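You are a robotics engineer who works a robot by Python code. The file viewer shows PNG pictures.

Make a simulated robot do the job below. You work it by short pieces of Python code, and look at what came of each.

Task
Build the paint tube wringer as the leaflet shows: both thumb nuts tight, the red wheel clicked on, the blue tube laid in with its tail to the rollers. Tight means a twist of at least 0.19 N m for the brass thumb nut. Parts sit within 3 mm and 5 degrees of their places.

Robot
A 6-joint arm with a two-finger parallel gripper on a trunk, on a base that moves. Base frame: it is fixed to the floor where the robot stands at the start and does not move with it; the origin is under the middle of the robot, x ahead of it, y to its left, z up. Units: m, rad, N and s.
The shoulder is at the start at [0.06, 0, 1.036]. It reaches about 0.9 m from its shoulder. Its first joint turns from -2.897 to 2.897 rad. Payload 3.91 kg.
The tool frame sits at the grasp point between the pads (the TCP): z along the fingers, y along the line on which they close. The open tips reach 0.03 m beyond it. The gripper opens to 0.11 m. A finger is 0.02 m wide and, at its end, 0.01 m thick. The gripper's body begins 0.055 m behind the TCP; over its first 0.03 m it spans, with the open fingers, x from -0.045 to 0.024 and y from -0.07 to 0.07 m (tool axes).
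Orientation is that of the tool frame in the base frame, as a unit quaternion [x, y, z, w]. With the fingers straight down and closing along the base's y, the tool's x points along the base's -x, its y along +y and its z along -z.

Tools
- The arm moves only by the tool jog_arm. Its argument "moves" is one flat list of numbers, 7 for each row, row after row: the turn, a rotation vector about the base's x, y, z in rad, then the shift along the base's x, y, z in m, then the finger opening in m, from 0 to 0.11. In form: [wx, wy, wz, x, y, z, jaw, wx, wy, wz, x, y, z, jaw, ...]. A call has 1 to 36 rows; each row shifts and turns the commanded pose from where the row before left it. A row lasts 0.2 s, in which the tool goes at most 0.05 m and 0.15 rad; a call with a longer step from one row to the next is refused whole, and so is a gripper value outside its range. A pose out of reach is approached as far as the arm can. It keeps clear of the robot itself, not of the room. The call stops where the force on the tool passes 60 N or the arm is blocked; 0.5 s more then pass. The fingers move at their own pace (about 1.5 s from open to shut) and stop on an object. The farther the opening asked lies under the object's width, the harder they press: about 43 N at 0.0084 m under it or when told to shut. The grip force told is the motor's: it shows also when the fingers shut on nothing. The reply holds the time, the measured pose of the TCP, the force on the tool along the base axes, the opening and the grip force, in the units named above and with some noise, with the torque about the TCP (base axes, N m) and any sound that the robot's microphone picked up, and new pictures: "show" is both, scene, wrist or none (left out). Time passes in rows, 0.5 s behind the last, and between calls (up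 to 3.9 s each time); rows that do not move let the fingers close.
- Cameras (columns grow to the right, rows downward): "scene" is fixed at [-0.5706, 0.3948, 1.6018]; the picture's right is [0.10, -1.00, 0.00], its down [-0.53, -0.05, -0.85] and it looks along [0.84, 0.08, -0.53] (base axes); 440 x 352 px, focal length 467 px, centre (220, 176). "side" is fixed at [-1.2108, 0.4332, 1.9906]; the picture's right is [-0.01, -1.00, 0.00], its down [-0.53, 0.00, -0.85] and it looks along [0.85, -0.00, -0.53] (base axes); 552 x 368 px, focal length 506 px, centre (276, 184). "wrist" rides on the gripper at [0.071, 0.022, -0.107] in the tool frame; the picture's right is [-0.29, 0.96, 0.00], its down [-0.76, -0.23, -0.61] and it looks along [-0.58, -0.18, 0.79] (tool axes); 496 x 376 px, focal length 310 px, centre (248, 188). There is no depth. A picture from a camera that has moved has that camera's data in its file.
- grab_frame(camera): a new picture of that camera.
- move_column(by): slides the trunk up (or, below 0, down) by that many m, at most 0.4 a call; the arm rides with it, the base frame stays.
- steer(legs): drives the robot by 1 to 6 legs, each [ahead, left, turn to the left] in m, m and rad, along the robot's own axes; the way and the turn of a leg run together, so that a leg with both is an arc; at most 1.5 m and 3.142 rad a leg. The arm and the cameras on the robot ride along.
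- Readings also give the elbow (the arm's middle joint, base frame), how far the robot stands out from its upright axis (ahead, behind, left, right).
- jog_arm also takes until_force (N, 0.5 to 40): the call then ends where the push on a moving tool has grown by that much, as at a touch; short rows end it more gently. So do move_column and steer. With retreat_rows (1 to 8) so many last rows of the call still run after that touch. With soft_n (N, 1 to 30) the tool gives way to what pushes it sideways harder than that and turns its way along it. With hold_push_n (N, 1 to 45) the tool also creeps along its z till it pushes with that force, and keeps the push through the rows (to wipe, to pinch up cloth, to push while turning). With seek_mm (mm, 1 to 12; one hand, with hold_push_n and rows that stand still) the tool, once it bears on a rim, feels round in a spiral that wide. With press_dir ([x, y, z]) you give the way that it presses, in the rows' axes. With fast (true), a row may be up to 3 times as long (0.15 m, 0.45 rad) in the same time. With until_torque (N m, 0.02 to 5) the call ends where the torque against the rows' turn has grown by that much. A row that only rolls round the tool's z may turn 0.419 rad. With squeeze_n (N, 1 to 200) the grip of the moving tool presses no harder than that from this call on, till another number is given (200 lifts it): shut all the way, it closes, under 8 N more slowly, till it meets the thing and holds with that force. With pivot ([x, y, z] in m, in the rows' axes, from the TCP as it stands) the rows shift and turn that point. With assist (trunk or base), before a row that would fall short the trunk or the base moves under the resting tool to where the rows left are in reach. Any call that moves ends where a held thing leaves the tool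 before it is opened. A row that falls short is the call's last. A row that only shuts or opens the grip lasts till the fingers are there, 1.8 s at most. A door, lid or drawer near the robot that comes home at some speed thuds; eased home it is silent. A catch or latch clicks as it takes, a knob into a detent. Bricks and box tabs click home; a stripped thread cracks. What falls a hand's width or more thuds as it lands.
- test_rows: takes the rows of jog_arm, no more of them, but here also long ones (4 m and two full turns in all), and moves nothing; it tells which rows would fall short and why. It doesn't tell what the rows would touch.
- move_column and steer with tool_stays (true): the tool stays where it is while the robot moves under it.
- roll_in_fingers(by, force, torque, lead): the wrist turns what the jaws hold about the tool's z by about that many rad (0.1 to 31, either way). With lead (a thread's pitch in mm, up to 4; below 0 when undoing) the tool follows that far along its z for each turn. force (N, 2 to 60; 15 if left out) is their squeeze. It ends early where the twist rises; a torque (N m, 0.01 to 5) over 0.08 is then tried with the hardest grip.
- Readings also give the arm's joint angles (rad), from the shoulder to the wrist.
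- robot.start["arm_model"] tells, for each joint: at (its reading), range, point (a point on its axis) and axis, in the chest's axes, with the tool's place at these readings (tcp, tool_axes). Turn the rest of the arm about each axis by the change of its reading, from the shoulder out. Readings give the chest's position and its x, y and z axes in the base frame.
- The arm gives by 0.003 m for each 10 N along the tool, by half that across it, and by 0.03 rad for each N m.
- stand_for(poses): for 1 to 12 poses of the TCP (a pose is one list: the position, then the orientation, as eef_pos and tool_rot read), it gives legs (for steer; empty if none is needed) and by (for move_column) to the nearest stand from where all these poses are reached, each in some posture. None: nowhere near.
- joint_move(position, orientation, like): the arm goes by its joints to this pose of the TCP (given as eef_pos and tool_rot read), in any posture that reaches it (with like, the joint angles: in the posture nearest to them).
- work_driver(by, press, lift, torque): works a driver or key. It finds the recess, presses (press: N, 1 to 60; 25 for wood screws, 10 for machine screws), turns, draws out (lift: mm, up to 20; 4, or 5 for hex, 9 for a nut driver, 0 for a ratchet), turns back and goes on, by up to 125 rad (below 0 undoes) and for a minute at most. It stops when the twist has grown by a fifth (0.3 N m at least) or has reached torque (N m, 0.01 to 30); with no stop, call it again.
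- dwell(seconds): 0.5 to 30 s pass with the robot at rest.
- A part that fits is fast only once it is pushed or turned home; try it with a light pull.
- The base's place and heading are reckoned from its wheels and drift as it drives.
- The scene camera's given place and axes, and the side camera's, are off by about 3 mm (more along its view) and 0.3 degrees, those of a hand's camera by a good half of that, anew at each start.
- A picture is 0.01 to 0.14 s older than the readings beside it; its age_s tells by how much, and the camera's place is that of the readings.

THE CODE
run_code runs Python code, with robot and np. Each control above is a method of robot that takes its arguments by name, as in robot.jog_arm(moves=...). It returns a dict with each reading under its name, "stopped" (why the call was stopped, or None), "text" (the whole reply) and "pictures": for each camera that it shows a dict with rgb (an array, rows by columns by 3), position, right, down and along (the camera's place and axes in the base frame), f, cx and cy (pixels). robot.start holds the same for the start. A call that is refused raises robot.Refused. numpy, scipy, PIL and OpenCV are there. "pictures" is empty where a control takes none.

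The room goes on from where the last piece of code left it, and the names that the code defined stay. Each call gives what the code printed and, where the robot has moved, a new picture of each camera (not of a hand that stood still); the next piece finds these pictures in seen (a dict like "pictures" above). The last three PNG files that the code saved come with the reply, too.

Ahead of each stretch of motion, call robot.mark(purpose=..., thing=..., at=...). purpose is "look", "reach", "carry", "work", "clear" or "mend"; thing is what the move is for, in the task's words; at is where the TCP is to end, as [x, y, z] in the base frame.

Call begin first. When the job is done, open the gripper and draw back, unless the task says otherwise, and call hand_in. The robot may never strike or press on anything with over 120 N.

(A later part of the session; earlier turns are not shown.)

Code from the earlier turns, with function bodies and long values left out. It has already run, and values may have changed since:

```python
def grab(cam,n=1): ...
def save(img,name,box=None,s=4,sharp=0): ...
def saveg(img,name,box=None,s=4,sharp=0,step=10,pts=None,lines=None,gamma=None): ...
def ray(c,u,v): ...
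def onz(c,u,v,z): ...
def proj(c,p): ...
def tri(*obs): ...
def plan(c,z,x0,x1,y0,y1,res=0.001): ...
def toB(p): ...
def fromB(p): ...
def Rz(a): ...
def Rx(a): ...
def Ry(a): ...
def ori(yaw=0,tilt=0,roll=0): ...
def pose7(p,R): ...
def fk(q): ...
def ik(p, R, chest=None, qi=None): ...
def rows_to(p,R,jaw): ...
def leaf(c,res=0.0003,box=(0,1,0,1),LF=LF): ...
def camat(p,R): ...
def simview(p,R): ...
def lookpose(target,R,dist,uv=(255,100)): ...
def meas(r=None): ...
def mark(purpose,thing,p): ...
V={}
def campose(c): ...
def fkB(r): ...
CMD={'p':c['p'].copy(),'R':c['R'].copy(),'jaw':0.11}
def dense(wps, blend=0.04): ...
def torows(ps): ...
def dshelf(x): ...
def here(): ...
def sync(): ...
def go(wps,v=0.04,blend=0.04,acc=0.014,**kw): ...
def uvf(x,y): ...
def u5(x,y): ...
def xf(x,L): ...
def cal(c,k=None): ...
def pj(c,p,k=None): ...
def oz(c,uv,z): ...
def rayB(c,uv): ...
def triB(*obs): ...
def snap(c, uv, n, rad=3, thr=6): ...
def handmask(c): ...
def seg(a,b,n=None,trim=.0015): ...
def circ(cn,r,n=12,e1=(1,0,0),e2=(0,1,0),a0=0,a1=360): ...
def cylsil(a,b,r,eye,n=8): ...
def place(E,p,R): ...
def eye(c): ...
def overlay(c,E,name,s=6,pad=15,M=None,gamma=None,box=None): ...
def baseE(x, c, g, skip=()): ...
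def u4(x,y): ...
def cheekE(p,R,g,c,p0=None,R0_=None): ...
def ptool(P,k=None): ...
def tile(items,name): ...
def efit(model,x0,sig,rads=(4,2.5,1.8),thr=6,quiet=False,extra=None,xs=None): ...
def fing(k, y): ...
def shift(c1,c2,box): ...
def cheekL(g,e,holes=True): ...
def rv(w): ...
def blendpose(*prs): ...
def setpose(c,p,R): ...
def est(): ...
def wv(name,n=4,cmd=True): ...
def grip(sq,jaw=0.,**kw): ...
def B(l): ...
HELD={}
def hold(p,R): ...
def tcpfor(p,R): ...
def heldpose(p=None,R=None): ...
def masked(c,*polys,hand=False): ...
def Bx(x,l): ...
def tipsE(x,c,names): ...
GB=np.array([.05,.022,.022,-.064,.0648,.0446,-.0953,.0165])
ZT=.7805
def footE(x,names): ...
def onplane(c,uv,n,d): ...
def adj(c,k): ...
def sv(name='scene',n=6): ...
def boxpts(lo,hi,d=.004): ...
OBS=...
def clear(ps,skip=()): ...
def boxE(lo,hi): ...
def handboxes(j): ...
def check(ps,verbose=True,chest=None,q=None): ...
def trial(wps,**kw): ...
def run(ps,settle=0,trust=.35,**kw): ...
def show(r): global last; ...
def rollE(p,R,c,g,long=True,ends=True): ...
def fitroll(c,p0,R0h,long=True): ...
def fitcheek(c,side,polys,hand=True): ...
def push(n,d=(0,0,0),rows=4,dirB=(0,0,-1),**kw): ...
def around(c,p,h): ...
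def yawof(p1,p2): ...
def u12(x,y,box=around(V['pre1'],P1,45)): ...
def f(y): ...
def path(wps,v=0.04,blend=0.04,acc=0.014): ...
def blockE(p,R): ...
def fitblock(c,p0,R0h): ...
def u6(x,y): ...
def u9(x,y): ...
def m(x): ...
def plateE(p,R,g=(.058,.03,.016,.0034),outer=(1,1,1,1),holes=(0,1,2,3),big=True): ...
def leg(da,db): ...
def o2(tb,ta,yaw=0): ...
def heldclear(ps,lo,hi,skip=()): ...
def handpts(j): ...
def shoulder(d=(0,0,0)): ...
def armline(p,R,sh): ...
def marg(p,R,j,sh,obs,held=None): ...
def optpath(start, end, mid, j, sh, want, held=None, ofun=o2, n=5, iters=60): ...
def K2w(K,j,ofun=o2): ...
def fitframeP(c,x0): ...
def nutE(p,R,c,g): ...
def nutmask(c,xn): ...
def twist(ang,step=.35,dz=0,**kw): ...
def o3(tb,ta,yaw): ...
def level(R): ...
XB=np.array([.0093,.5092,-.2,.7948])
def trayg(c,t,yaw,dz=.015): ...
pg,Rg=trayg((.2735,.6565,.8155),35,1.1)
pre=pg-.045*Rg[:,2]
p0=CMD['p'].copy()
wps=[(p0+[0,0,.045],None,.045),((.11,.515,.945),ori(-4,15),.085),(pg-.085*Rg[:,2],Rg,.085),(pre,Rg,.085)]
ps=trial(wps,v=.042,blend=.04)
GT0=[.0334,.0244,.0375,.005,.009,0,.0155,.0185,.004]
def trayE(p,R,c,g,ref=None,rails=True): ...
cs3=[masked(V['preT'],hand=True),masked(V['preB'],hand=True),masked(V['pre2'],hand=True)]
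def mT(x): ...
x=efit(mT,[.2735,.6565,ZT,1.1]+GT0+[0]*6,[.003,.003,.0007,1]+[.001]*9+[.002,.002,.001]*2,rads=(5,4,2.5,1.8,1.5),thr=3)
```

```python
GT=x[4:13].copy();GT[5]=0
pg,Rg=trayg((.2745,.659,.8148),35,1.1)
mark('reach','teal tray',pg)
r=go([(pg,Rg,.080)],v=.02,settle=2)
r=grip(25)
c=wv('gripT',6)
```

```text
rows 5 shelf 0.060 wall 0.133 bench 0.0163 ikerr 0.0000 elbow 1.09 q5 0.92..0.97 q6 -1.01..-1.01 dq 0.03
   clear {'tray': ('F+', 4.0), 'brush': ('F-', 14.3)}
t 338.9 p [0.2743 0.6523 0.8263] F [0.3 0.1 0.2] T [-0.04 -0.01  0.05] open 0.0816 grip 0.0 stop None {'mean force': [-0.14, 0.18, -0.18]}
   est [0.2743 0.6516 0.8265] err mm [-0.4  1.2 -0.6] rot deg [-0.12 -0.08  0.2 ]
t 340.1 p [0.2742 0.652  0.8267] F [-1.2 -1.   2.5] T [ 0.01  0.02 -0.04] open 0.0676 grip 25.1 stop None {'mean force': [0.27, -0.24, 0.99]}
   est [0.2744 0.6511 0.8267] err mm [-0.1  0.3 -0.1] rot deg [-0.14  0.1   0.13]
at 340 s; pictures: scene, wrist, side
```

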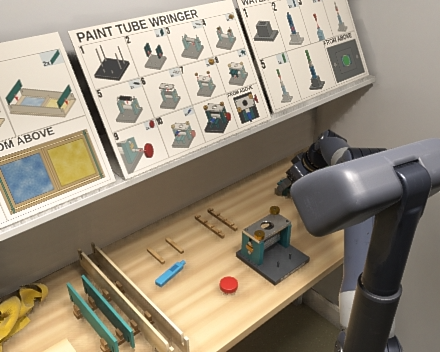

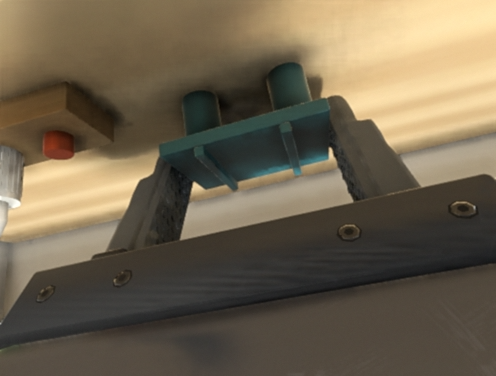

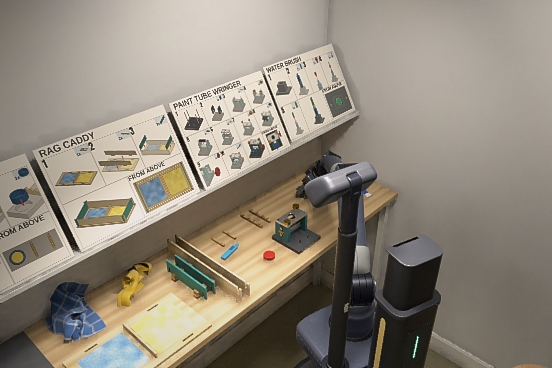

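```python
c=masked(V['gripT'])
x=efit(lambda x:[(c,trayE(x[:3],Rz(x[3])@Rx(x[4])@Ry(x[5]),c,GT,c))],[.2745,.6595,.7795,1.1,0,0],[.002]*3+[1,.5,.5],thr=3)
overlay(c,trayE(x[:3],Rz(x[3])@Rx(x[4])@Ry(x[5]),c,GT,c),'a.png',6,gamma=.7)
hold(x[:3],Rz(x[3]));print(HELD)
OBS.pop('tray',None)
pT_,RT_,_=tcpfor(B((0,-.064,.0165+.008)),Rz(XB[2]))
p0=CMD['p'].copy()
wps=[(p0+[0,-.008,.04],None,None),((.16,.44,.885),RT_,None),((.05,.415,.882),RT_,None),(pT_+[0,-.004,.005],RT_,None),(pT_,RT_,None)]
ps=trial(wps,v=.04,blend=.05);heldclear(ps,(-.034,-.025,0),(.034,.025,.042))
print(robot.test_rows(moves=sum(torows(ps),[]))['text'])
```

```text
n 126 med res 0.22 
 x [ 0.2745  0.6592  0.7796  1.0234 -0.149  -0.2952] 
 sd [0.     0.0001 0.0001 0.1104 0.0634 0.0708]
{'p': array([ 0.0202, -0.0001,  0.0436]), 'R': array([[ 0.0029, -0.8198, -0.5727],
       [-1.    , -0.0031, -0.0007],
       [-0.0012,  0.5727, -0.8198]])}
rows 16 shelf 0.049 wall 0.135 bench 0.0289 ikerr 0.0000 elbow 1.08 q5 0.75..0.99 q6 -1.19..-0.74 dq 0.14
   clear {'cheeks': ('f-', 14.6), 'rods': ('f-', 28.4), 'brush': ('f-', 22.7), 'plate': ('f+', 25.0), 'nut2': ('f+', 25.4)}
   held clear {'cheeks': 10.5, 'rods': 19.0, 'base': 24.8, 'steel': 24.7, 'brush': 31.1, 'black': 24.7, 'plate': 11.0, 'nut2': 13.5, 'bench': 11.9}
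every row is in reach
at 340 s; pictures: scene, wrist, side, a.png
```

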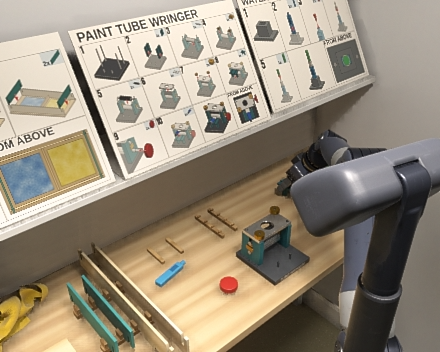

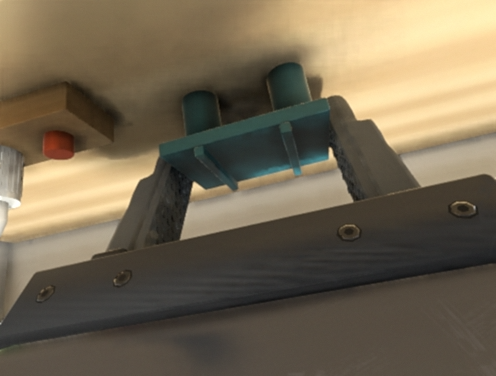

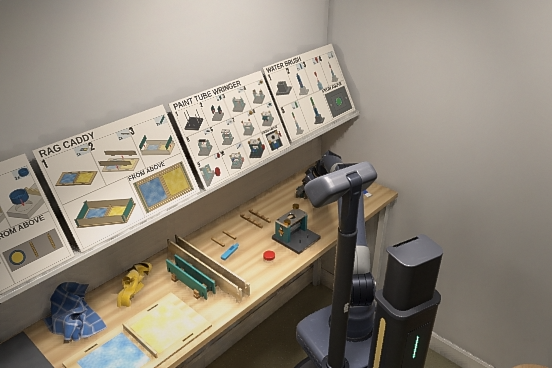

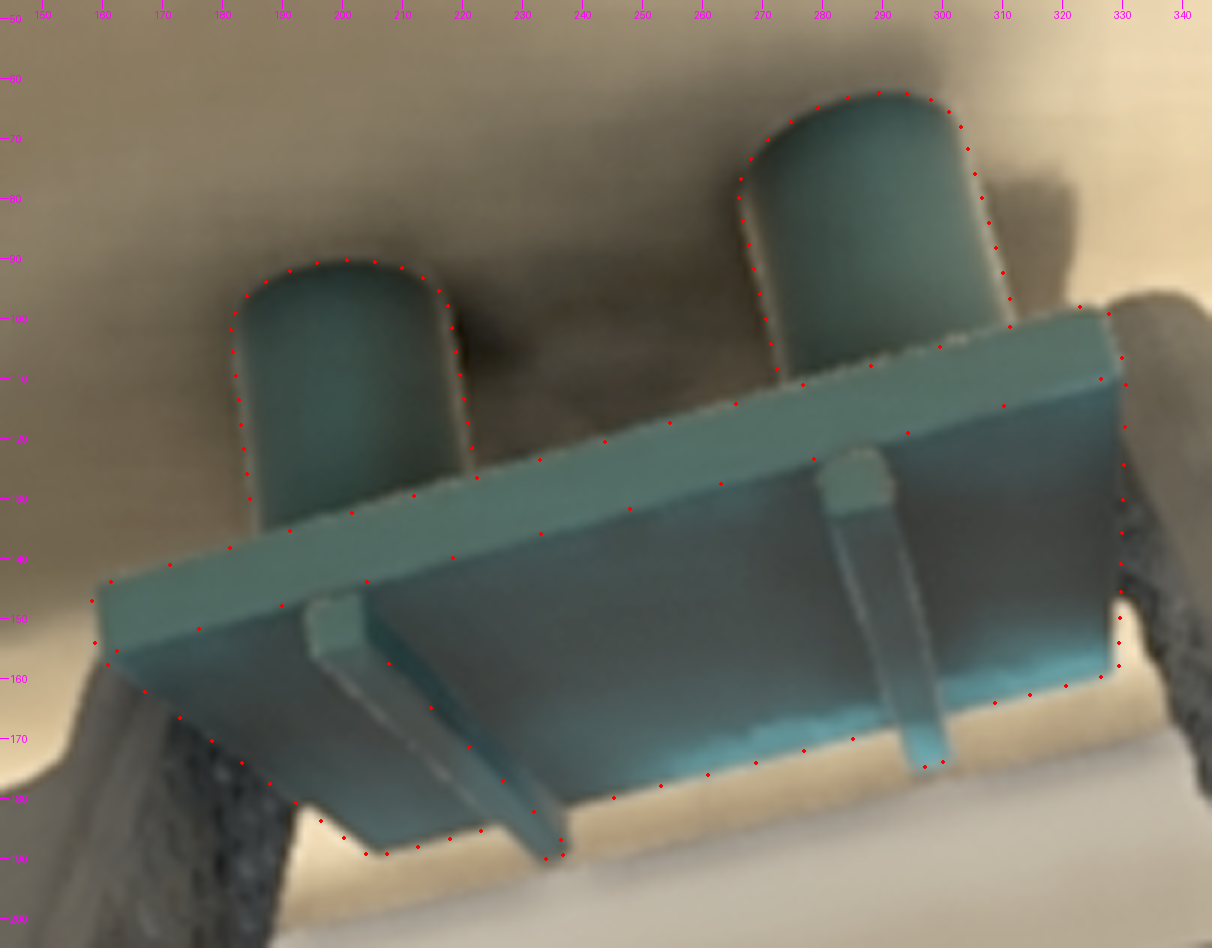

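```python
pT_,RT_,_=tcpfor(B((0,-.064,.0165+.010)),Rz(XB[2]))
wps=[(p0+[0,-.008,.04],None,None),((.16,.45,.887),RT_,None),((.05,.425,.884),RT_,None),(pT_,RT_,None)]
ps=trial(wps,v=.04,blend=.05);heldclear(ps,(-.034,-.025,0),(.034,.025,.042))
mark('carry','teal tray',tcpfor(B((0,-.064,0)),Rz(XB[2]))[0])
r=run(ps,settle=4)
c=wv('hovT',8)
```

```text
rows 15 shelf 0.049 wall 0.136 bench 0.0296 ikerr 0.0000 elbow 1.08 q5 0.76..0.99 q6 -1.16..-0.73 dq 0.14
   clear {'cheeks': ('f+', 12.9), 'rods': ('f+', 20.2), 'brush': ('f-', 22.8), 'plate': ('f+', 15.9), 'nut2': ('f+', 24.3)}
   held clear {'cheeks': 8.6, 'rods': 15.8, 'base': 26.8, 'steel': 24.7, 'brush': 31.1, 'black': 24.7, 'plate': 10.2, 'nut2': 13.1, 'bench': 12.6}
t 344.4 p [0.0092 0.4352 0.8675] F [ 0.2  0.5 -0.6] T [-0.01  0.01  0.02] open 0.0675 grip 25.6 stop None {'mean force': [-0.05, 0.11, -1.18]}
   est [0.0096 0.4351 0.8678] err mm [ 0.6 -1.7 -0.9] rot deg [-0.01  0.06  0.07]
at 344 s; pictures: scene, wrist, side
```

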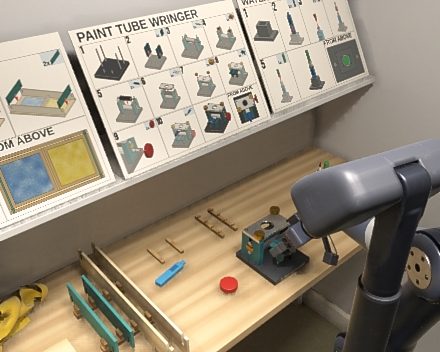

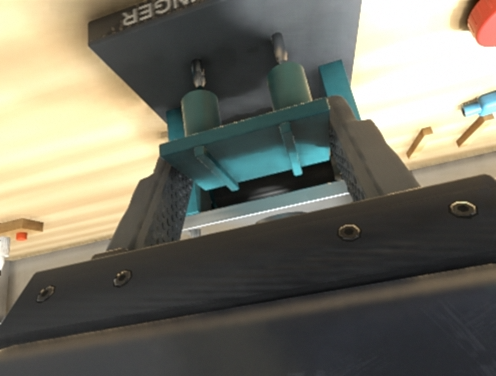

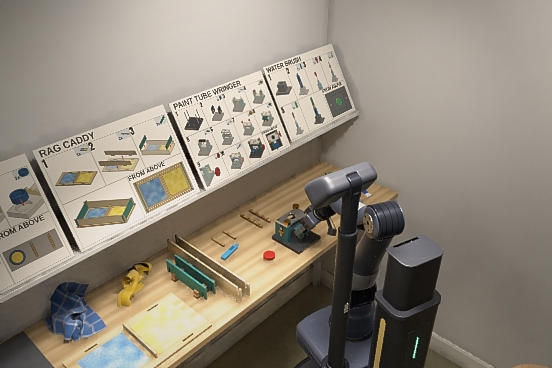

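```python
c=masked(V['hovT']);hp,hR=heldpose()
xt=efit(lambda x:[(c,trayE(x[:3],Rz(x[3])@Rx(x[4])@Ry(x[5]),c,GT,c))],[*hp,XB[2],0,0],[.002]*3+[1,.5,.5],thr=3)
def pinE(x,c,pr=.003):
    R=Rz(x[2]);p=np.array([x[0],x[1],x[3]]);e=(eye(c)-p)@R;ra,rb,pa,py,hw,bk,fr,ph=GB
    E=[seg((-hw,fr,0),(hw,fr,0),20),seg((-hw,fr,0),(-hw,-.03,0),14),seg((hw,fr,0),(hw,-.03,0),14)]
    for i in(-1,1):
        cn=np.array([i*pa,py,0]);a=np.degrees(np.arctan2(e[1]-py,e[0]-cn[0]))
        E+=[cylsil(cn,cn+[0,0,.012],pr,e,8),circ(cn,pr,8,a0=a-70,a1=a+70),seg((i*.043,-.032,0),(i*.057,-.032,0),4)]
    return place(np.vstack(E),p,R)
xb=efit(lambda x:[(c,pinE(x,c,x[4]))],[*XB,.003],[.003,.003,1,.001,.0005],thr=3)
print('held',hp,'fit',xt[:3]);tg=np.array([xb[0],xb[1],xb[3]])+Rz(xb[2])@[0,-.064,0];print('target',tg,'diff',(tg-xt[:3])*1000,xb[2]-xt[3])
overlay(c,np.vstack([pinE(xb,c,xb[4]),trayE(xt[:3],Rz(xt[3])@Rx(xt[4])@Ry(xt[5]),c,GT,c)]),'a.png',5,gamma=.7)
saveg(c['rgb'],'b.png',(170,20,320,120),9,gamma=.6)
```

```text
n 121 med res 0.38 
 x [ 0.0091  0.444   0.8215 -0.6622  0.2579 -0.5047] 
 sd [0.     0.0001 0.0001 0.1402 0.0756 0.0948]
n 76 med res 0.39 
 x [ 0.0098  0.5112 -1.2494  0.7941  0.0027] 
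 sd [0.0001 0.0001 0.1411 0.0001 0.    ]
held [0.0093 0.4446 0.821 ] fit [0.0091 0.444  0.8215]
target [0.0084 0.4472 0.7941] diff [ -0.6731   3.2215 -27.3698] -0.5871471418538702
at 344 s; pictures: a.png, b.png
```

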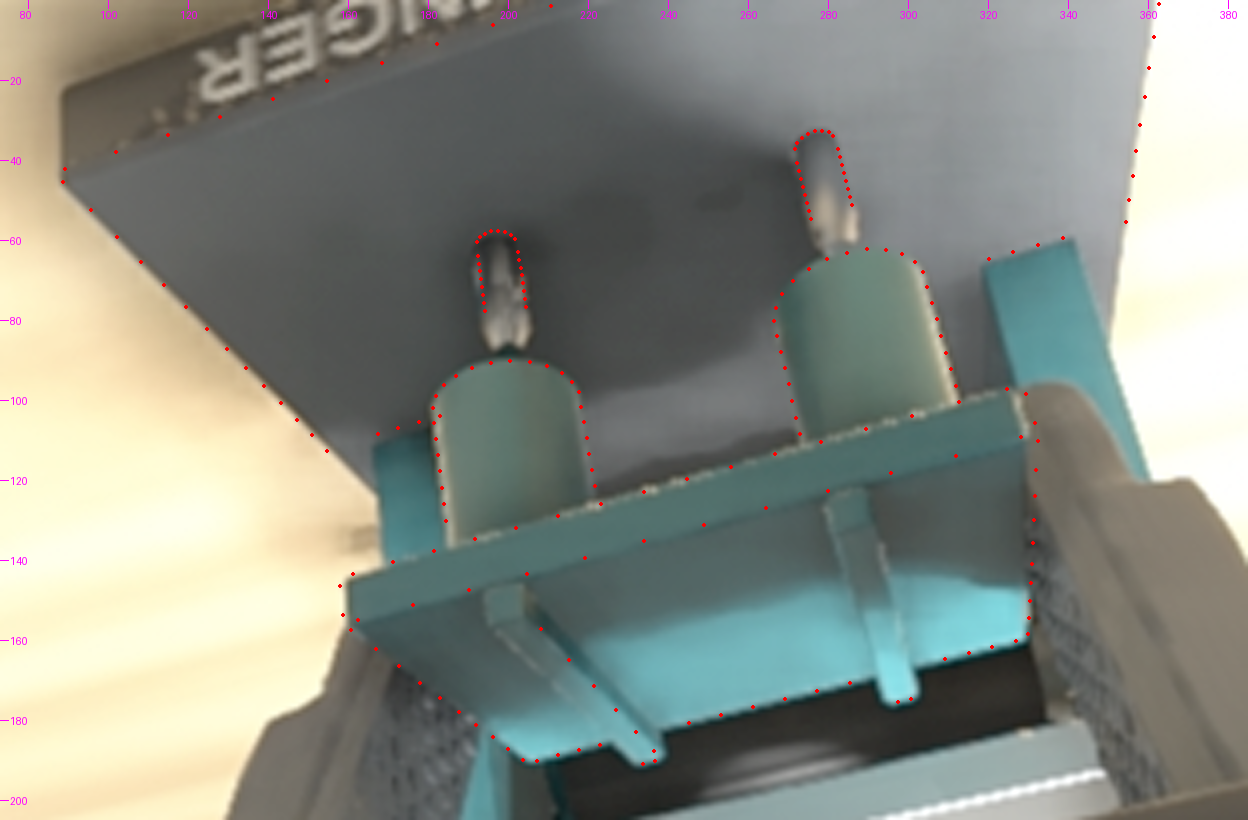

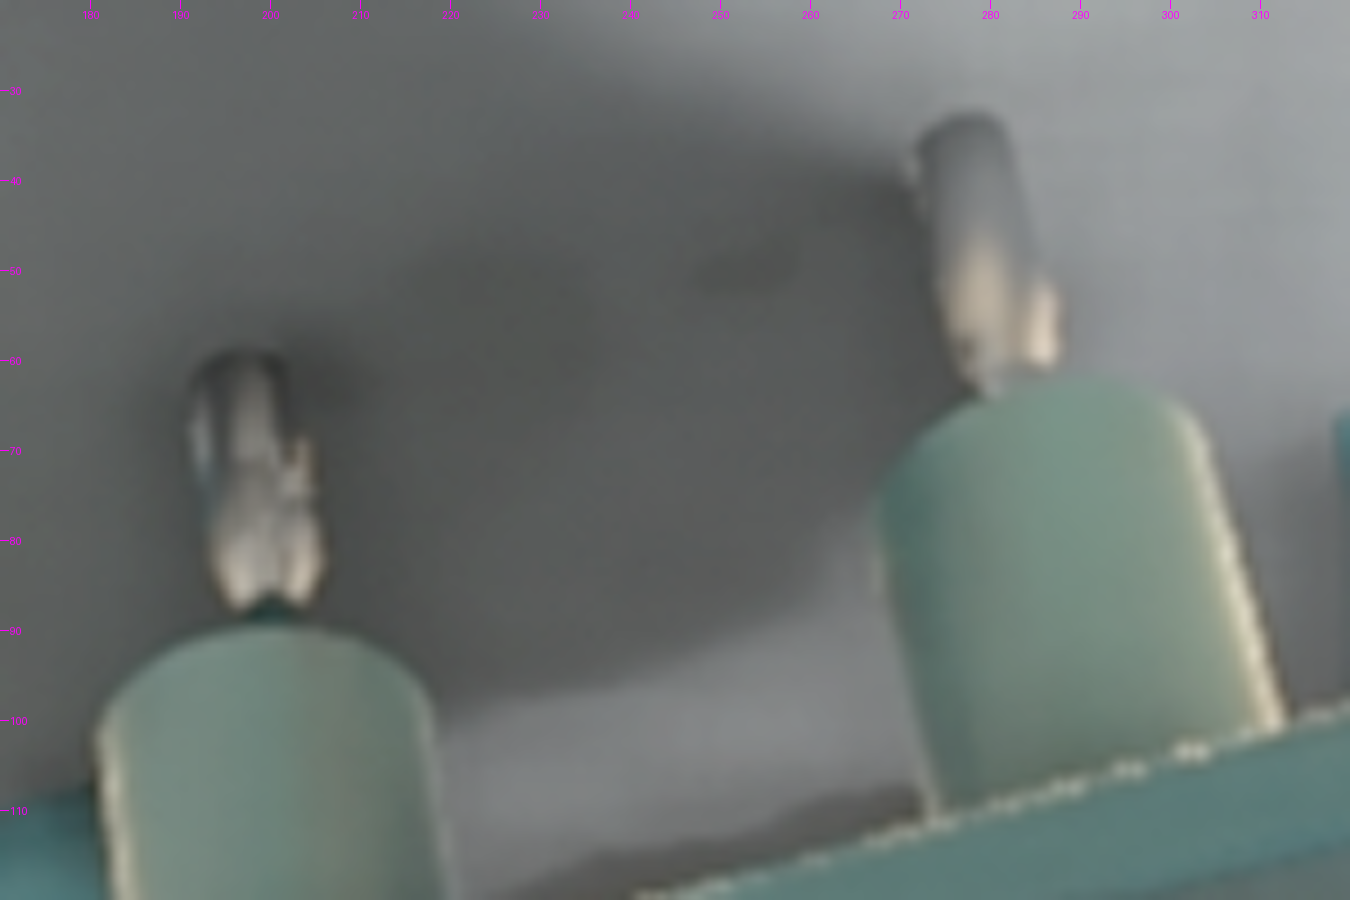

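```python
for zz in (.7942,.7948,.7954):
    xb=efit(lambda x:[(c,pinE(x,c,x[4]))],[XB[0],XB[1]+.001,-.3,zz,.0028],[.003,.003,.02,.00002,.0005],thr=3,rads=(3,2,1.5))
    tg=np.array([xb[0],xb[1],xb[3]])+Rz(xb[2])@[0,-.064,0];print('target',tg,'diff',(tg-hp)*1000)
    if zz==.7948: overlay(c,np.vstack([pinE(xb,c,xb[4]),trayE(hp,hR,c,GT,c)]),'a.png',5,gamma=.7)
```

```text
n 87 med res 0.33 
 x [ 0.0089  0.5118 -0.3005  0.7942  0.0028] 
 sd [0.     0.0001 0.0197 0.     0.    ]
target [0.0085 0.4478 0.7942] diff [ -0.7523   3.157  -26.8126]
n 85 med res 0.49 
 x [ 0.0088  0.5113 -0.3027  0.7947  0.0029] 
 sd [0.     0.0001 0.02   0.0001 0.    ]
target [0.0085 0.4473 0.7947] diff [ -0.8129   2.6828 -26.339 ]
n 86 med res 0.50 
 x [ 0.0088  0.5113 -0.2994  0.7947  0.0029] 
 sd [0.     0.0002 0.0198 0.0002 0.    ]
target [0.0085 0.4473 0.7947] diff [ -0.8084   2.688  -26.2661]
at 344 s; pictures: a.png
```

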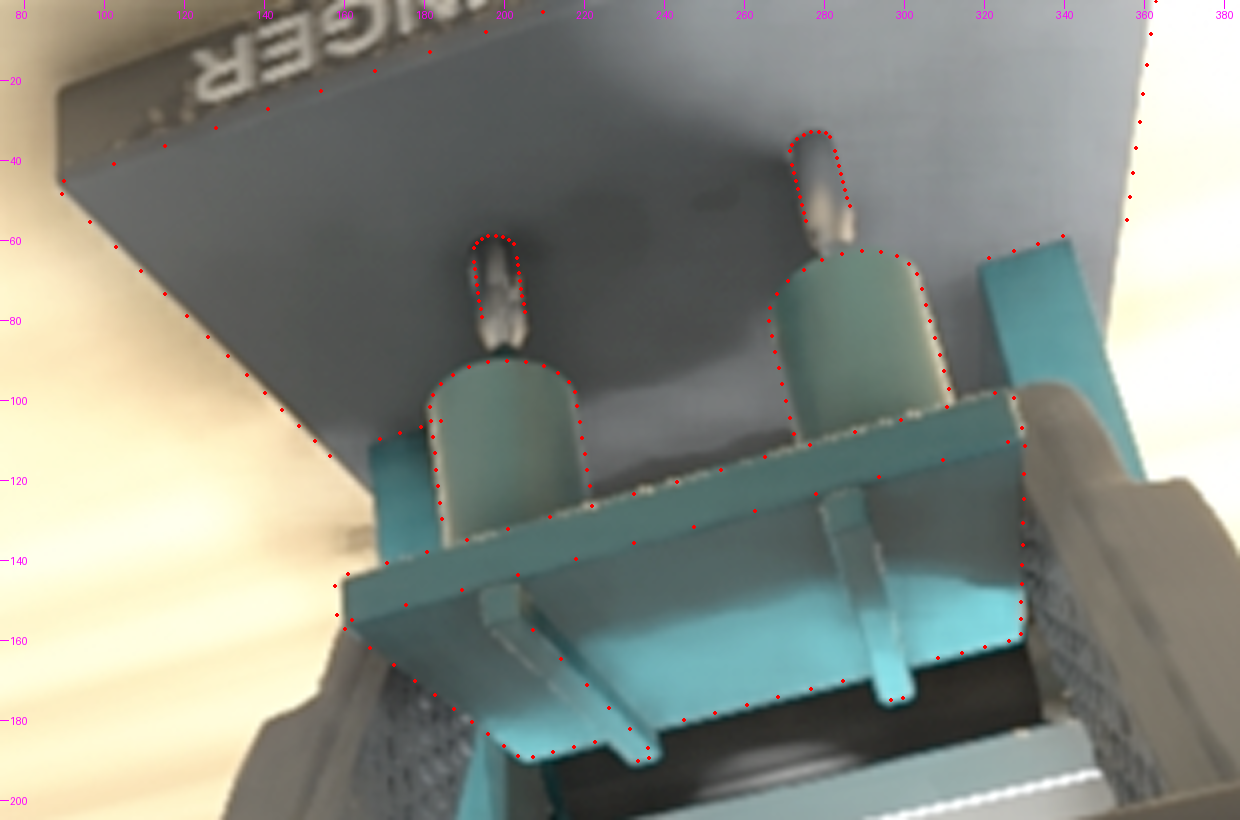

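```python
hp,hR=heldpose()
p,R,_=tcpfor(hp+[-.0006,.0026,-.0065],Rz(-.45))
r=run(path([(p,R,None)],v=.004),settle=3,trust=0)
c=masked(wv('hovT2',8));hp,hR=heldpose()
def pinE2(x,c,pr=.0028,h=.007):
    R=Rz(x[2]);p=np.array([x[0],x[1],x[3]]);e=(eye(c)-p)@R;ra,rb,pa,py,hw,bk,fr,ph=GB
    E=[seg((-hw,fr,0),(-hw,-.03,0),14),seg((hw,fr,0),(hw,-.03,0),14),seg((hw,fr,0),(hw,fr,-.014),5),seg((hw,fr,-.0142),(.03,fr,-.0142),8)]
    for i in(-1,1):
        cn=np.array([i*pa,py,0]);a=np.degrees(np.arctan2(e[1]-py,e[0]-cn[0]))
        E+=[cylsil(cn,cn+[0,0,h],pr,e,6),circ(cn,pr,8,a0=a-70,a1=a+70),seg((i*.043,-.032,0),(i*.057,-.032,0),4)]
    return place(np.vstack(E),p,R)
xb=efit(lambda x:[(c,pinE2(x,c))],[XB[0]-.0005,XB[1]+.002,-.3,.7948],[.003,.003,.5,.001],thr=3)
tg=np.array([xb[0],xb[1],xb[3]])+Rz(xb[2])@[0,-.064,0];print('target',tg,'diff',(tg-hp)*1000)
overlay(c,np.vstack([pinE2(xb,c),trayE(hp,hR,c,GT,c)]),'a.png',5,gamma=.7)
```

```text
t 345.5 p [0.0089 0.4378 0.8627] F [-0.7 -0.4 -0.6] T [0.01 0.01 0.  ] open 0.0675 grip 25.4 stop None {'mean force': [-0.12, 0.33, -0.71]}
   est [0.0092 0.4383 0.8621] err mm [ 0.7 -0.5  0.3] rot deg [-0.03 -0.06 -0.25]
n 78 med res 0.27 
 x [ 0.009   0.5109 -0.4523  0.7943] 
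 sd [0.0001 0.0001 0.0799 0.0001]
target [0.0085 0.4469 0.7943] diff [ -0.1934  -0.3028 -20.1488]
at 346 s; pictures: scene, wrist, side, a.png
```

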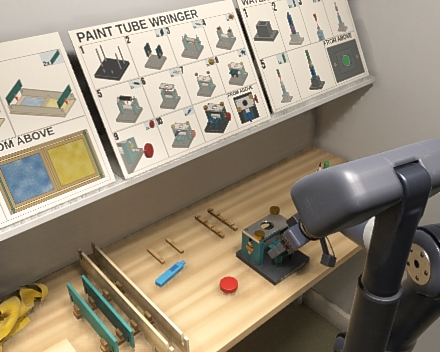

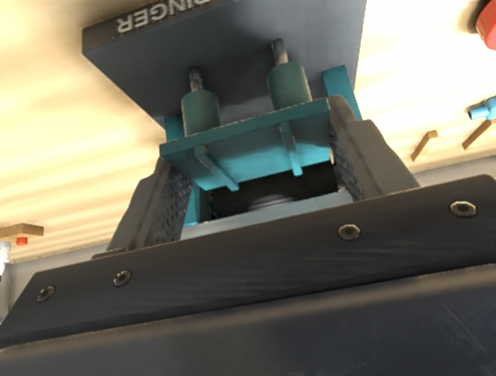

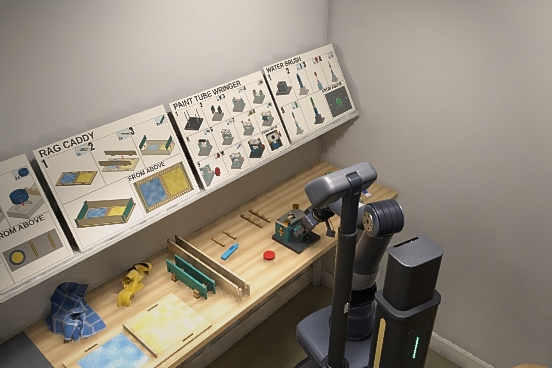

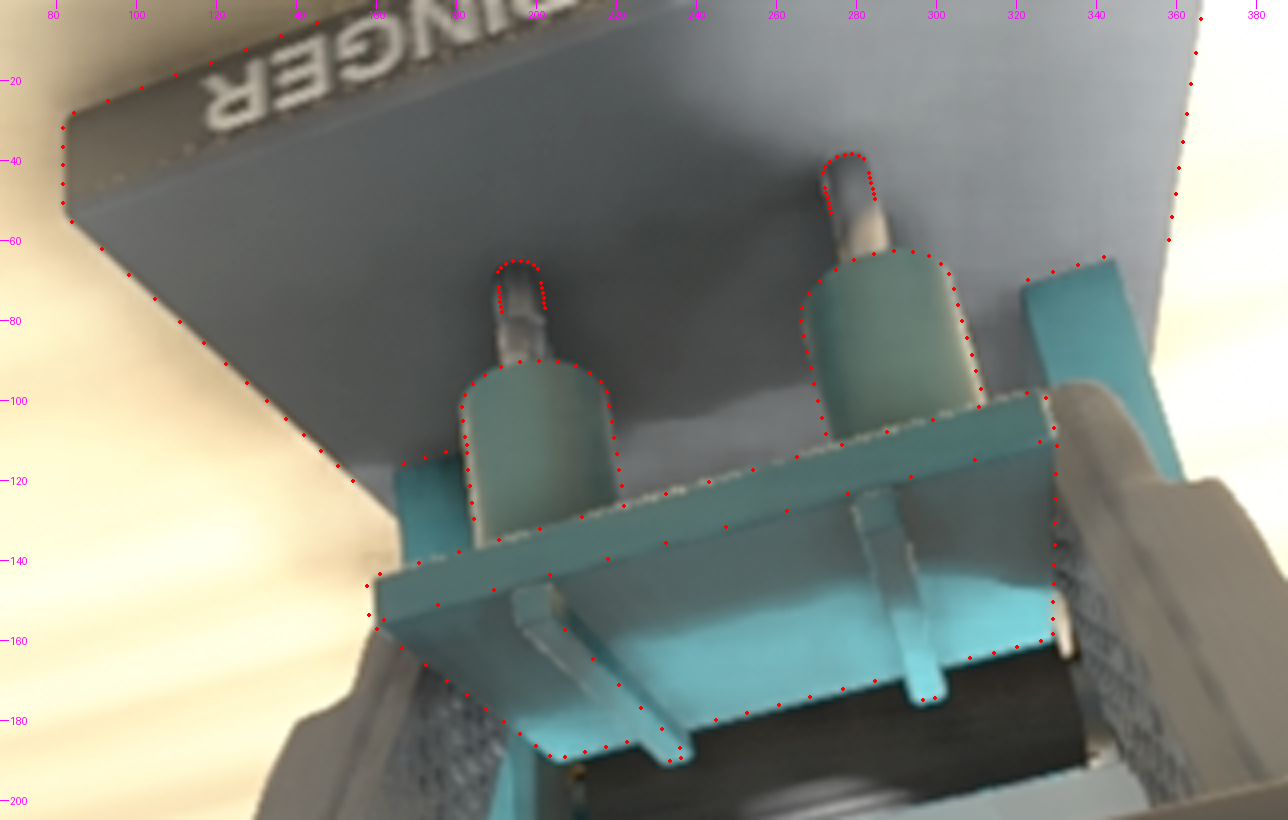

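```python
p=CMD['p']+[0,0,-.023]
r=run(path([(p,None,None)],v=.002),until_force=6)
print(heldpose()[0])
```

```text
t 348.6 p [0.0082 0.4381 0.8434] F [ 0.2 -1.1  1.1] T [-0.01  0.   -0.01] open 0.0675 grip 25.1 stop stopped in row 12: the force on the tool changed by as much as was asked; the commanded pose now lies on the row's line, as far along as the tool got {}
   est [0.0084 0.438  0.843 ] off line mm [-0.1 -0.8  0. ]
[0.0087 0.4472 0.7956]
at 349 s; pictures: scene, wrist, side
```

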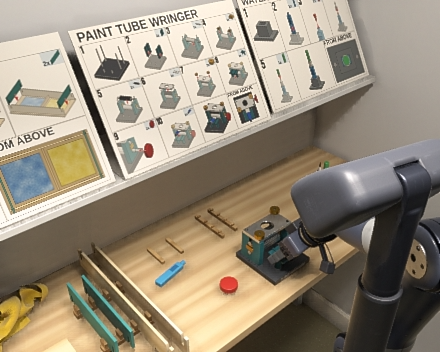

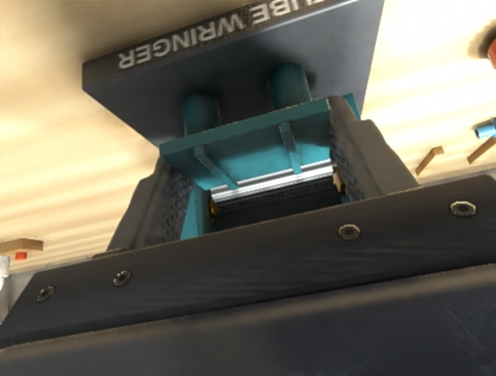

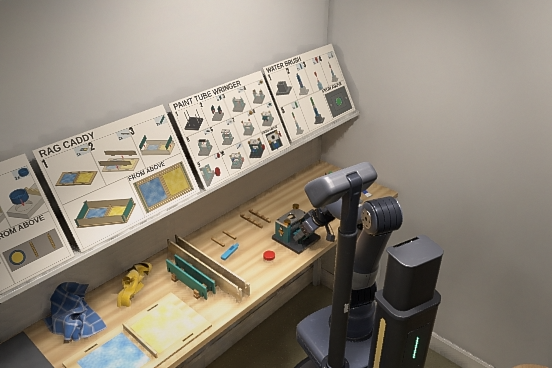

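```python
mark('work','teal tray',CMD['p']-[0,0,.001])
r=push(12,rows=4)
c=masked(wv('seatT',8));hp,hR=heldpose()
def baseF(x,c):
    R=Rz(x[2]);p=np.array([x[0],x[1],x[3]]);ra,rb,pa,py,hw,bk,fr,ph=GB
    E=[seg((-hw,fr,0),(-hw,-.04,0),14),seg((hw,fr,0),(hw,-.04,0),14),seg((hw,fr,0),(hw,fr,-.014),5),seg((hw,fr,-.0142),(.0,fr,-.0142),12)]
    return place(np.vstack(E),p,R)
xb=efit(lambda x:[(c,baseF(x,c))],[XB[0]-.0005,XB[1]+.002,-.3,.7948],[.003,.003,.5,.002],thr=3)
xt=efit(lambda x:[(c,trayE(x[:3],Rz(x[3])@Rx(x[4])@Ry(x[5]),c,GT,c))],[*hp,XB[2],0,0],[.002]*3+[1,.5,.5],thr=3)
tg=np.array([xb[0],xb[1],xb[3]])+Rz(xb[2])@[0,-.064,0];print('target',tg,'diff',(tg-hp)*1000,(tg-xt[:3])*1000)
overlay(c,np.vstack([baseF(xb,c),trayE(hp,hR,c,GT,c)]),'a.png',5,gamma=.6)
```

```text
t 349.6 p [0.0084 0.438  0.8433] F [-2.4 -2.4 10.9] T [-0.08  0.08  0.07] open 0.0675 grip 25.6 stop None {'mean force': [-1.36, -2.19, 9.63]}
   est [0.0086 0.438  0.8433] err mm [ 0.1 -0.9  0.3] rot deg [ 0.03  0.03 -0.07]
   held [0.0087 0.4472 0.7959]
n 43 med res 0.17 
 x [ 0.0092  0.5115 -0.1885  0.7946] 
 sd [0.0001 0.0001 0.1058 0.0001]
n 130 med res 0.27 
 x [ 0.0086  0.4472  0.7958 -0.6546 -0.2217 -0.2797] 
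 sd [0.     0.0001 0.0001 0.1018 0.0687 0.0695]
target [0.009  0.4475 0.7946] diff [ 0.2836  0.2647 -1.3171] [ 0.3533  0.26   -1.1679]
at 350 s; pictures: scene, wrist, side, a.png
```

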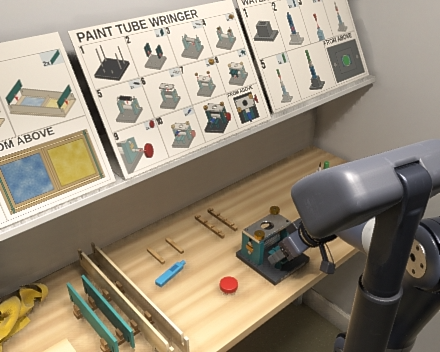

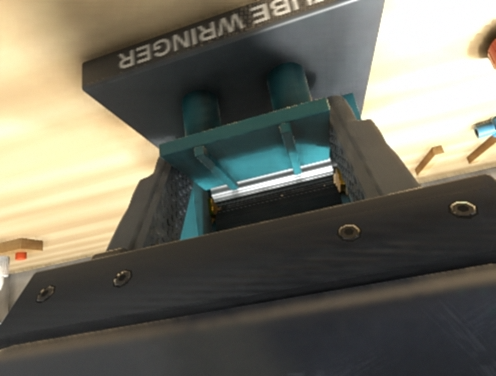

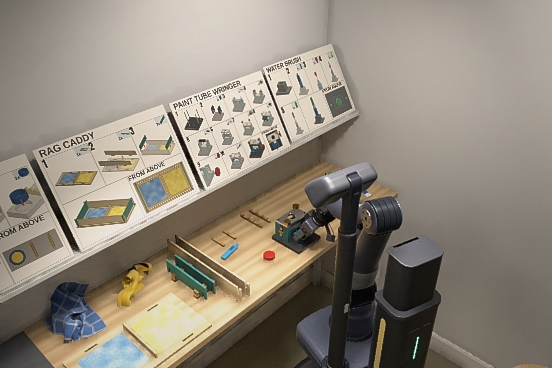

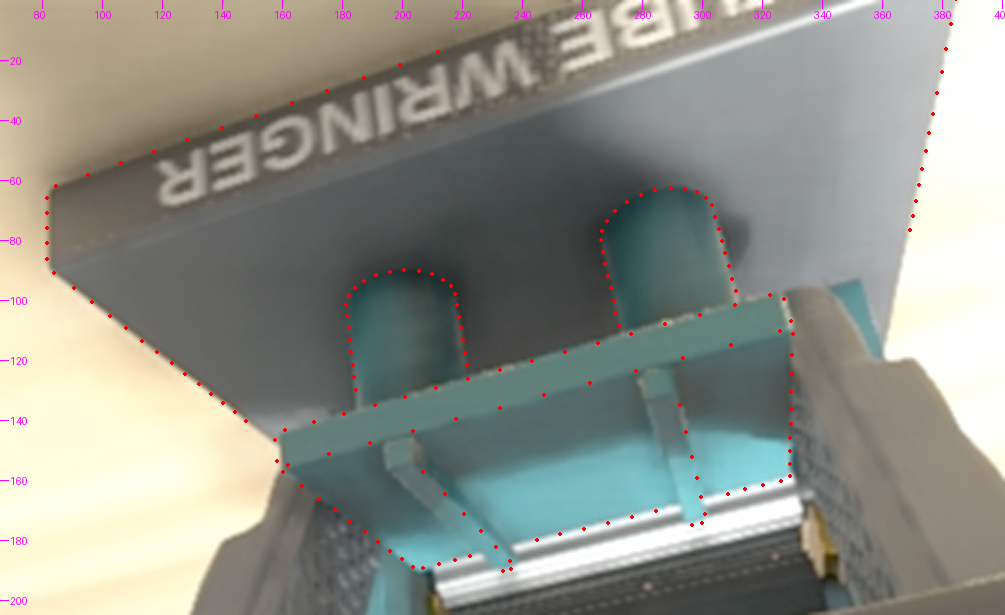

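```python
c1=masked(V['hovT2']);c2=masked(V['seatT'])
xa=efit(lambda x:[(c1,baseF(x,c1))],[.009,.511,-.3,.7946],[.003,.003,.5,.002],thr=3)
def feet(xb,c,dx,py,z,r_):
    R=Rz(xb[2]);p=np.array([xb[0],xb[1],xb[3]]);e=(eye(c)-p)@R;E=[]
    for i in(-1,1):
        cn=np.array([i*.022+dx,py,z]);a=np.degrees(np.arctan2(e[1]-py,e[0]-cn[0]))
        E+=[cylsil(cn,cn+[0,0,.007],r_,e,6),circ(cn,r_,14,a0=a-70,a1=a+70)]
    return place(np.vstack(E),p,R)
y=efit(lambda x:[(c1,feet(xa,c1,x[0],x[1],0,x[2]))],[0,-.064,.0028],[.001,.002,.0005],thr=2)
z=efit(lambda x:[(c2,feet(xb,c2,x[0],y[1],x[1],x[2]))],[0,.0005,.009],[.001,.002,.0005],thr=2)
saveg(c2['rgb'],'b.png',(165,45,330,140),8,gamma=.5)
```

```text
n 34 med res 0.13 
 x [ 0.0088  0.5108 -0.2709  0.7942] 
 sd [0.0002 0.0001 0.1461 0.0001]
n 46 med res 0.32 
 x [ 0.0001 -0.0637  0.0029] 
 sd [0.     0.0001 0.0001]
n 52 med res 0.25 
 x [-0.0003  0.0008  0.0093] 
 sd [0.     0.0001 0.    ]
at 350 s; pictures: b.png
```

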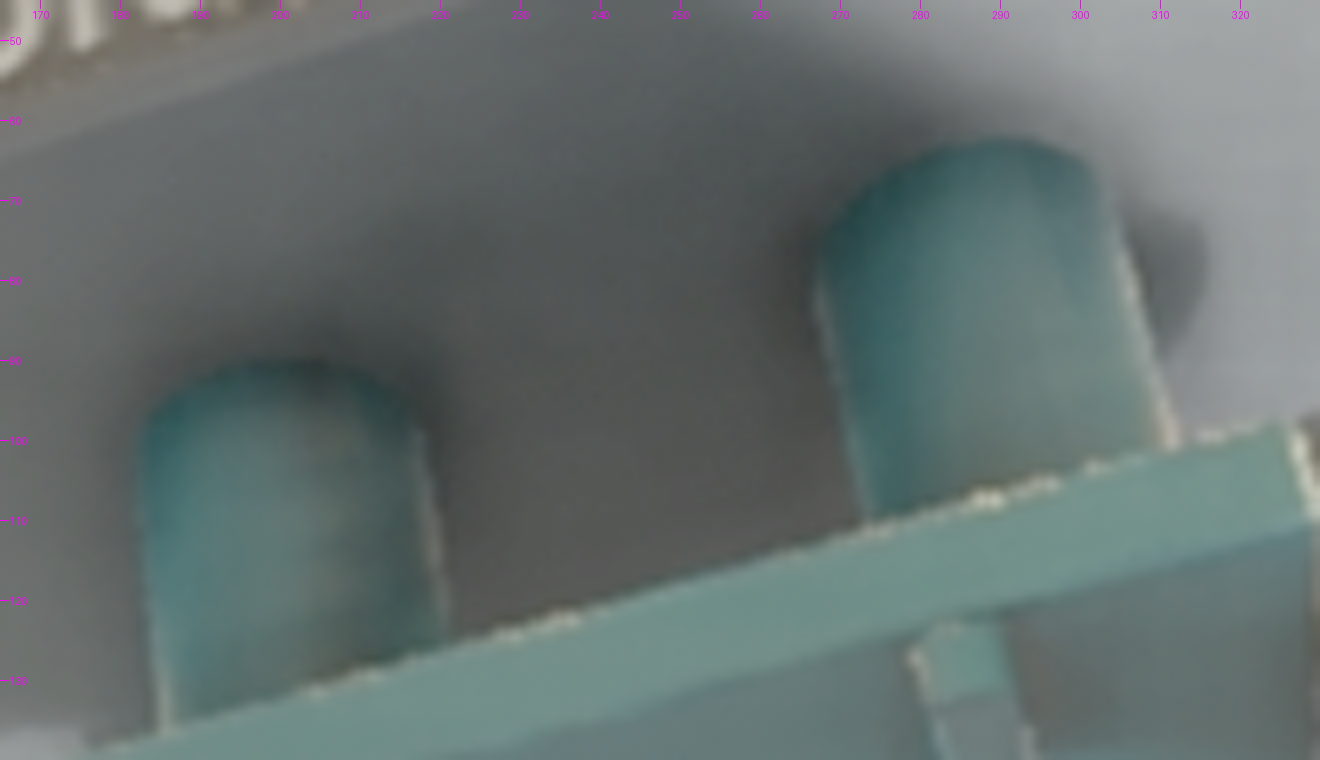

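```python
r=push(26,rows=6,squeeze_n=40)
c=masked(wv('seatT2',8));hp,hR=heldpose()
xb2=efit(lambda x:[(c,baseF(x,c))],xb,[.003,.003,.5,.002],thr=3)
z=efit(lambda x:[(c,feet(xb2,c,x[0],y[1],x[1],x[2]))],[0,.0005,.009],[.001,.002,.0005],thr=2)
print(r['text'][-200:])
```

```text
t 351.1 p [0.0084 0.4377 0.8433] F [-4.2 -1.9 27.1] T [-0.1   0.18  0.06] open 0.0672 grip 42.4 stop None {'mean force': [-3.76, -2.33, 23.24]}
   est [0.0085 0.4376 0.843 ] err mm [ 0.1 -1.3 -0.2] rot deg [0.56 0.14 0.01]
   held [0.0087 0.4472 0.7957]
n 43 med res 0.16 
 x [ 0.0091  0.5115 -0.1497  0.7944] 
 sd [0.0001 0.0001 0.1115 0.0001]
n 50 med res 0.27 
 x [-0.0002  0.0008  0.0092] 
 sd [0.     0.0001 0.    ]
ing: [-0.0231, 0.1341, 0.481]
stands out: [0.412, 0.296, 0.296, 0.296]
chest position: [-0.0254, 0.1359, 0.8168]
chest axes: [[0.8854, 0.4649, 0.0013], [-0.4649, 0.8854, -0.0007], [-0.0015, 0.0, 1.0]]
at 351 s; pictures: scene, wrist, side
```

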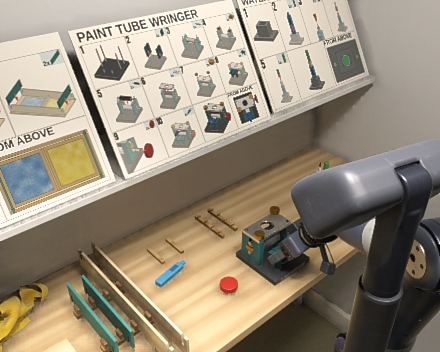

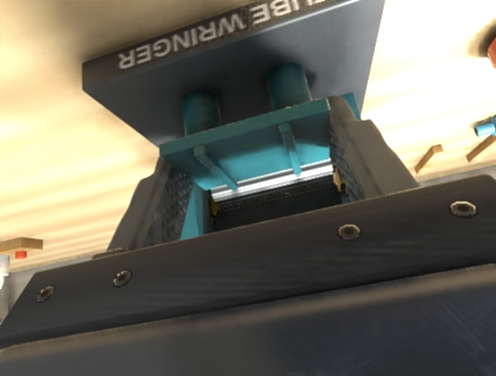

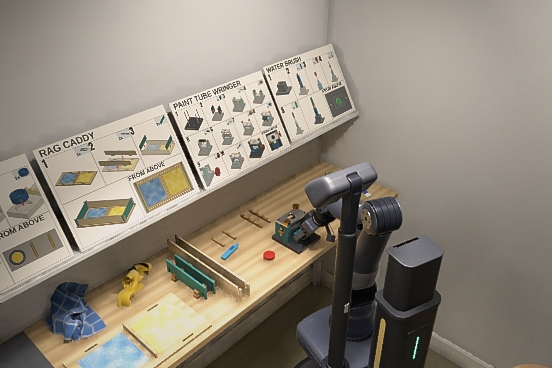

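```python
def wheelE(p,R,c,g,bottom=True):
    # origin: centre of outer face; z out of the outer face
    r_,th=g[:2];e=(eye(c)-p)@R;a=np.degrees(np.arctan2(e[1],e[0]))
    E=[circ((0,0,0),r_,20,a0=a+95,a1=a+265)]
    E.append(circ((0,0,-th if bottom else 0),r_,16,a0=a-70,a1=a+70))
    return place(np.vstack(E),p,R)
names=['n2a','n2b','n2c','n2d','step2','pre1']
csw=[masked(V[k],hand=True) for k in names]
for k in names: print(k,pj(V[k],np.array([-.15,.478,.802])),eye(V[k]))
print(triB((V['n2a'],(106,74)),(V['n2c'],(408,24))), oz(V['n2a'],(106,74),.802))
tile([(V[k],around(V[k],[-.15,.478,.797],55),4,None) for k in('n2a','n2c','step2')],'a.png')
tile([(V['hovT'],(440,0,496,70),8,None),(V['pre1'],around(V['pre1'],[-.15,.478,.797],50),6,None)],'b.png')
```

```text
n2a [97.7198 82.9652] [-0.0495  0.5597  1.0202]
n2b [91.9959 81.239 ] [-0.0498  0.561   1.0147]
n2c [420.3957  17.2485] [-0.0607  0.4184  1.0164]
n2d [415.2147  -9.4445] [-0.0715  0.4219  1.0156]
step2 [222.9137  -8.9339] [-0.1725  0.4195  1.0426]
pre1 [148.4299 170.7365] [-0.2711  0.454   0.9593]
(array([-0.1463,  0.482 ,  0.7938]), [[0.34, 0.01], [0.49, -0.06]]) [-0.143   0.4848  0.802 ]
at 351 s; pictures: a.png, b.png
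```

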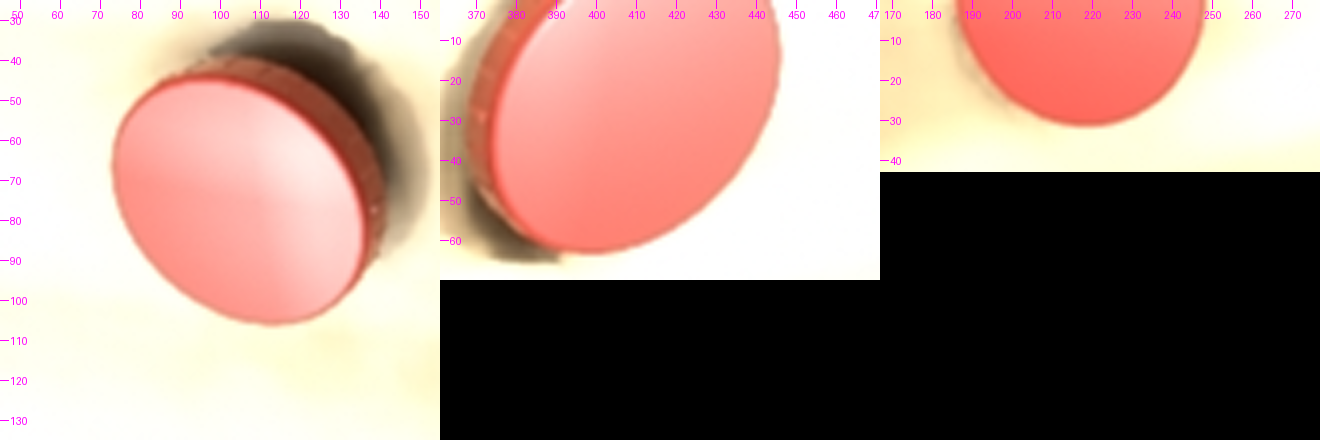

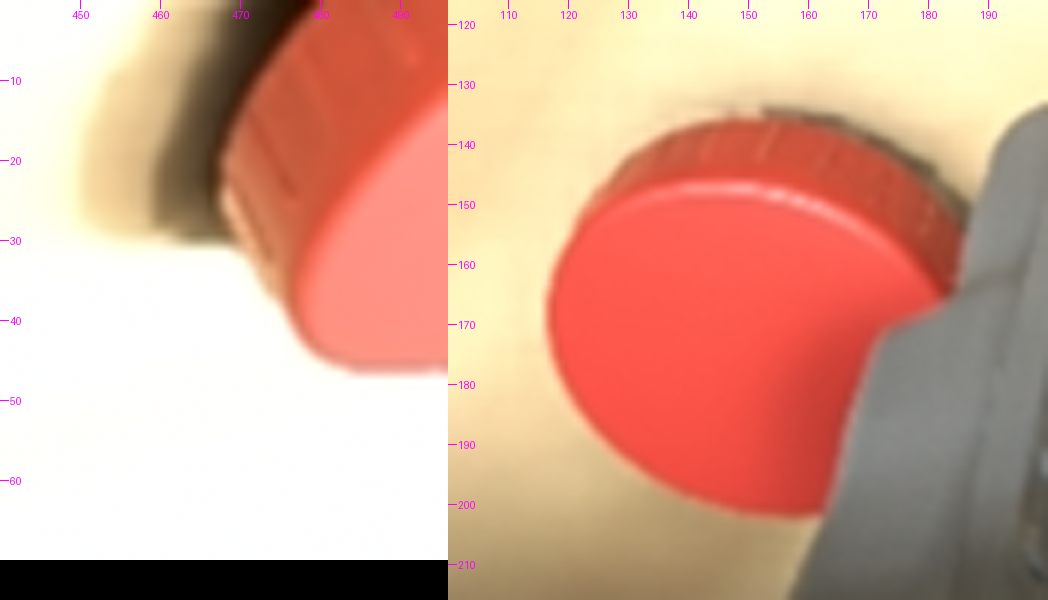

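```python
names=['n2a','n2b','n2c','n2d','step2','hovT','pre1']
csw=[masked(V[k]) for k in names];csw[-1]=masked(V['pre1'],[(155,215),(168,168),(182,163),(188,130),(230,130),(230,215)])
def mW(x): return [(c,wheelE(x[:3]+x[5+3*i:8+3*i],np.eye(3),c,x[3:5])) for i,c in enumerate(csw)]
x=efit(mW,[-.1445,.4835,.802,.022,.013]+[0]*21,[.003]*3+[.001,.002]+[.0003]*18+[.001,.001,.0004],rads=(6,4,2.5,1.8),thr=5)
xw=x[:5].copy()
for i,n in zip((0,5,6),'abc'): overlay(*mW(x)[i],n+'.png',6)
```

```text
n 168 med res 0.12 
 x [-0.1444  0.4822  0.8001  0.0218  0.0124 -0.0002 -0.0001 -0.0001  0.0002  0.0001  0.0001  0.0002  0.0003 -0.0003 -0.0003  0.     -0.     -0.     -0.0005
 -0.0001  0.0003  0.0001 -0.     -0.0056 -0.0005  0.0036] 
 sd [0.0002 0.0002 0.0003 0.0001 0.0003 0.0002 0.0002 0.0003 0.0002 0.0002 0.0003 0.0002 0.0002 0.0003 0.0002 0.0002 0.0003 0.0002 0.0002 0.0003 0.0002 0.0003
 0.0003 0.0009 0.0002 0.001 ]
at 351 s; pictures: a.png, b.png, c.png
```

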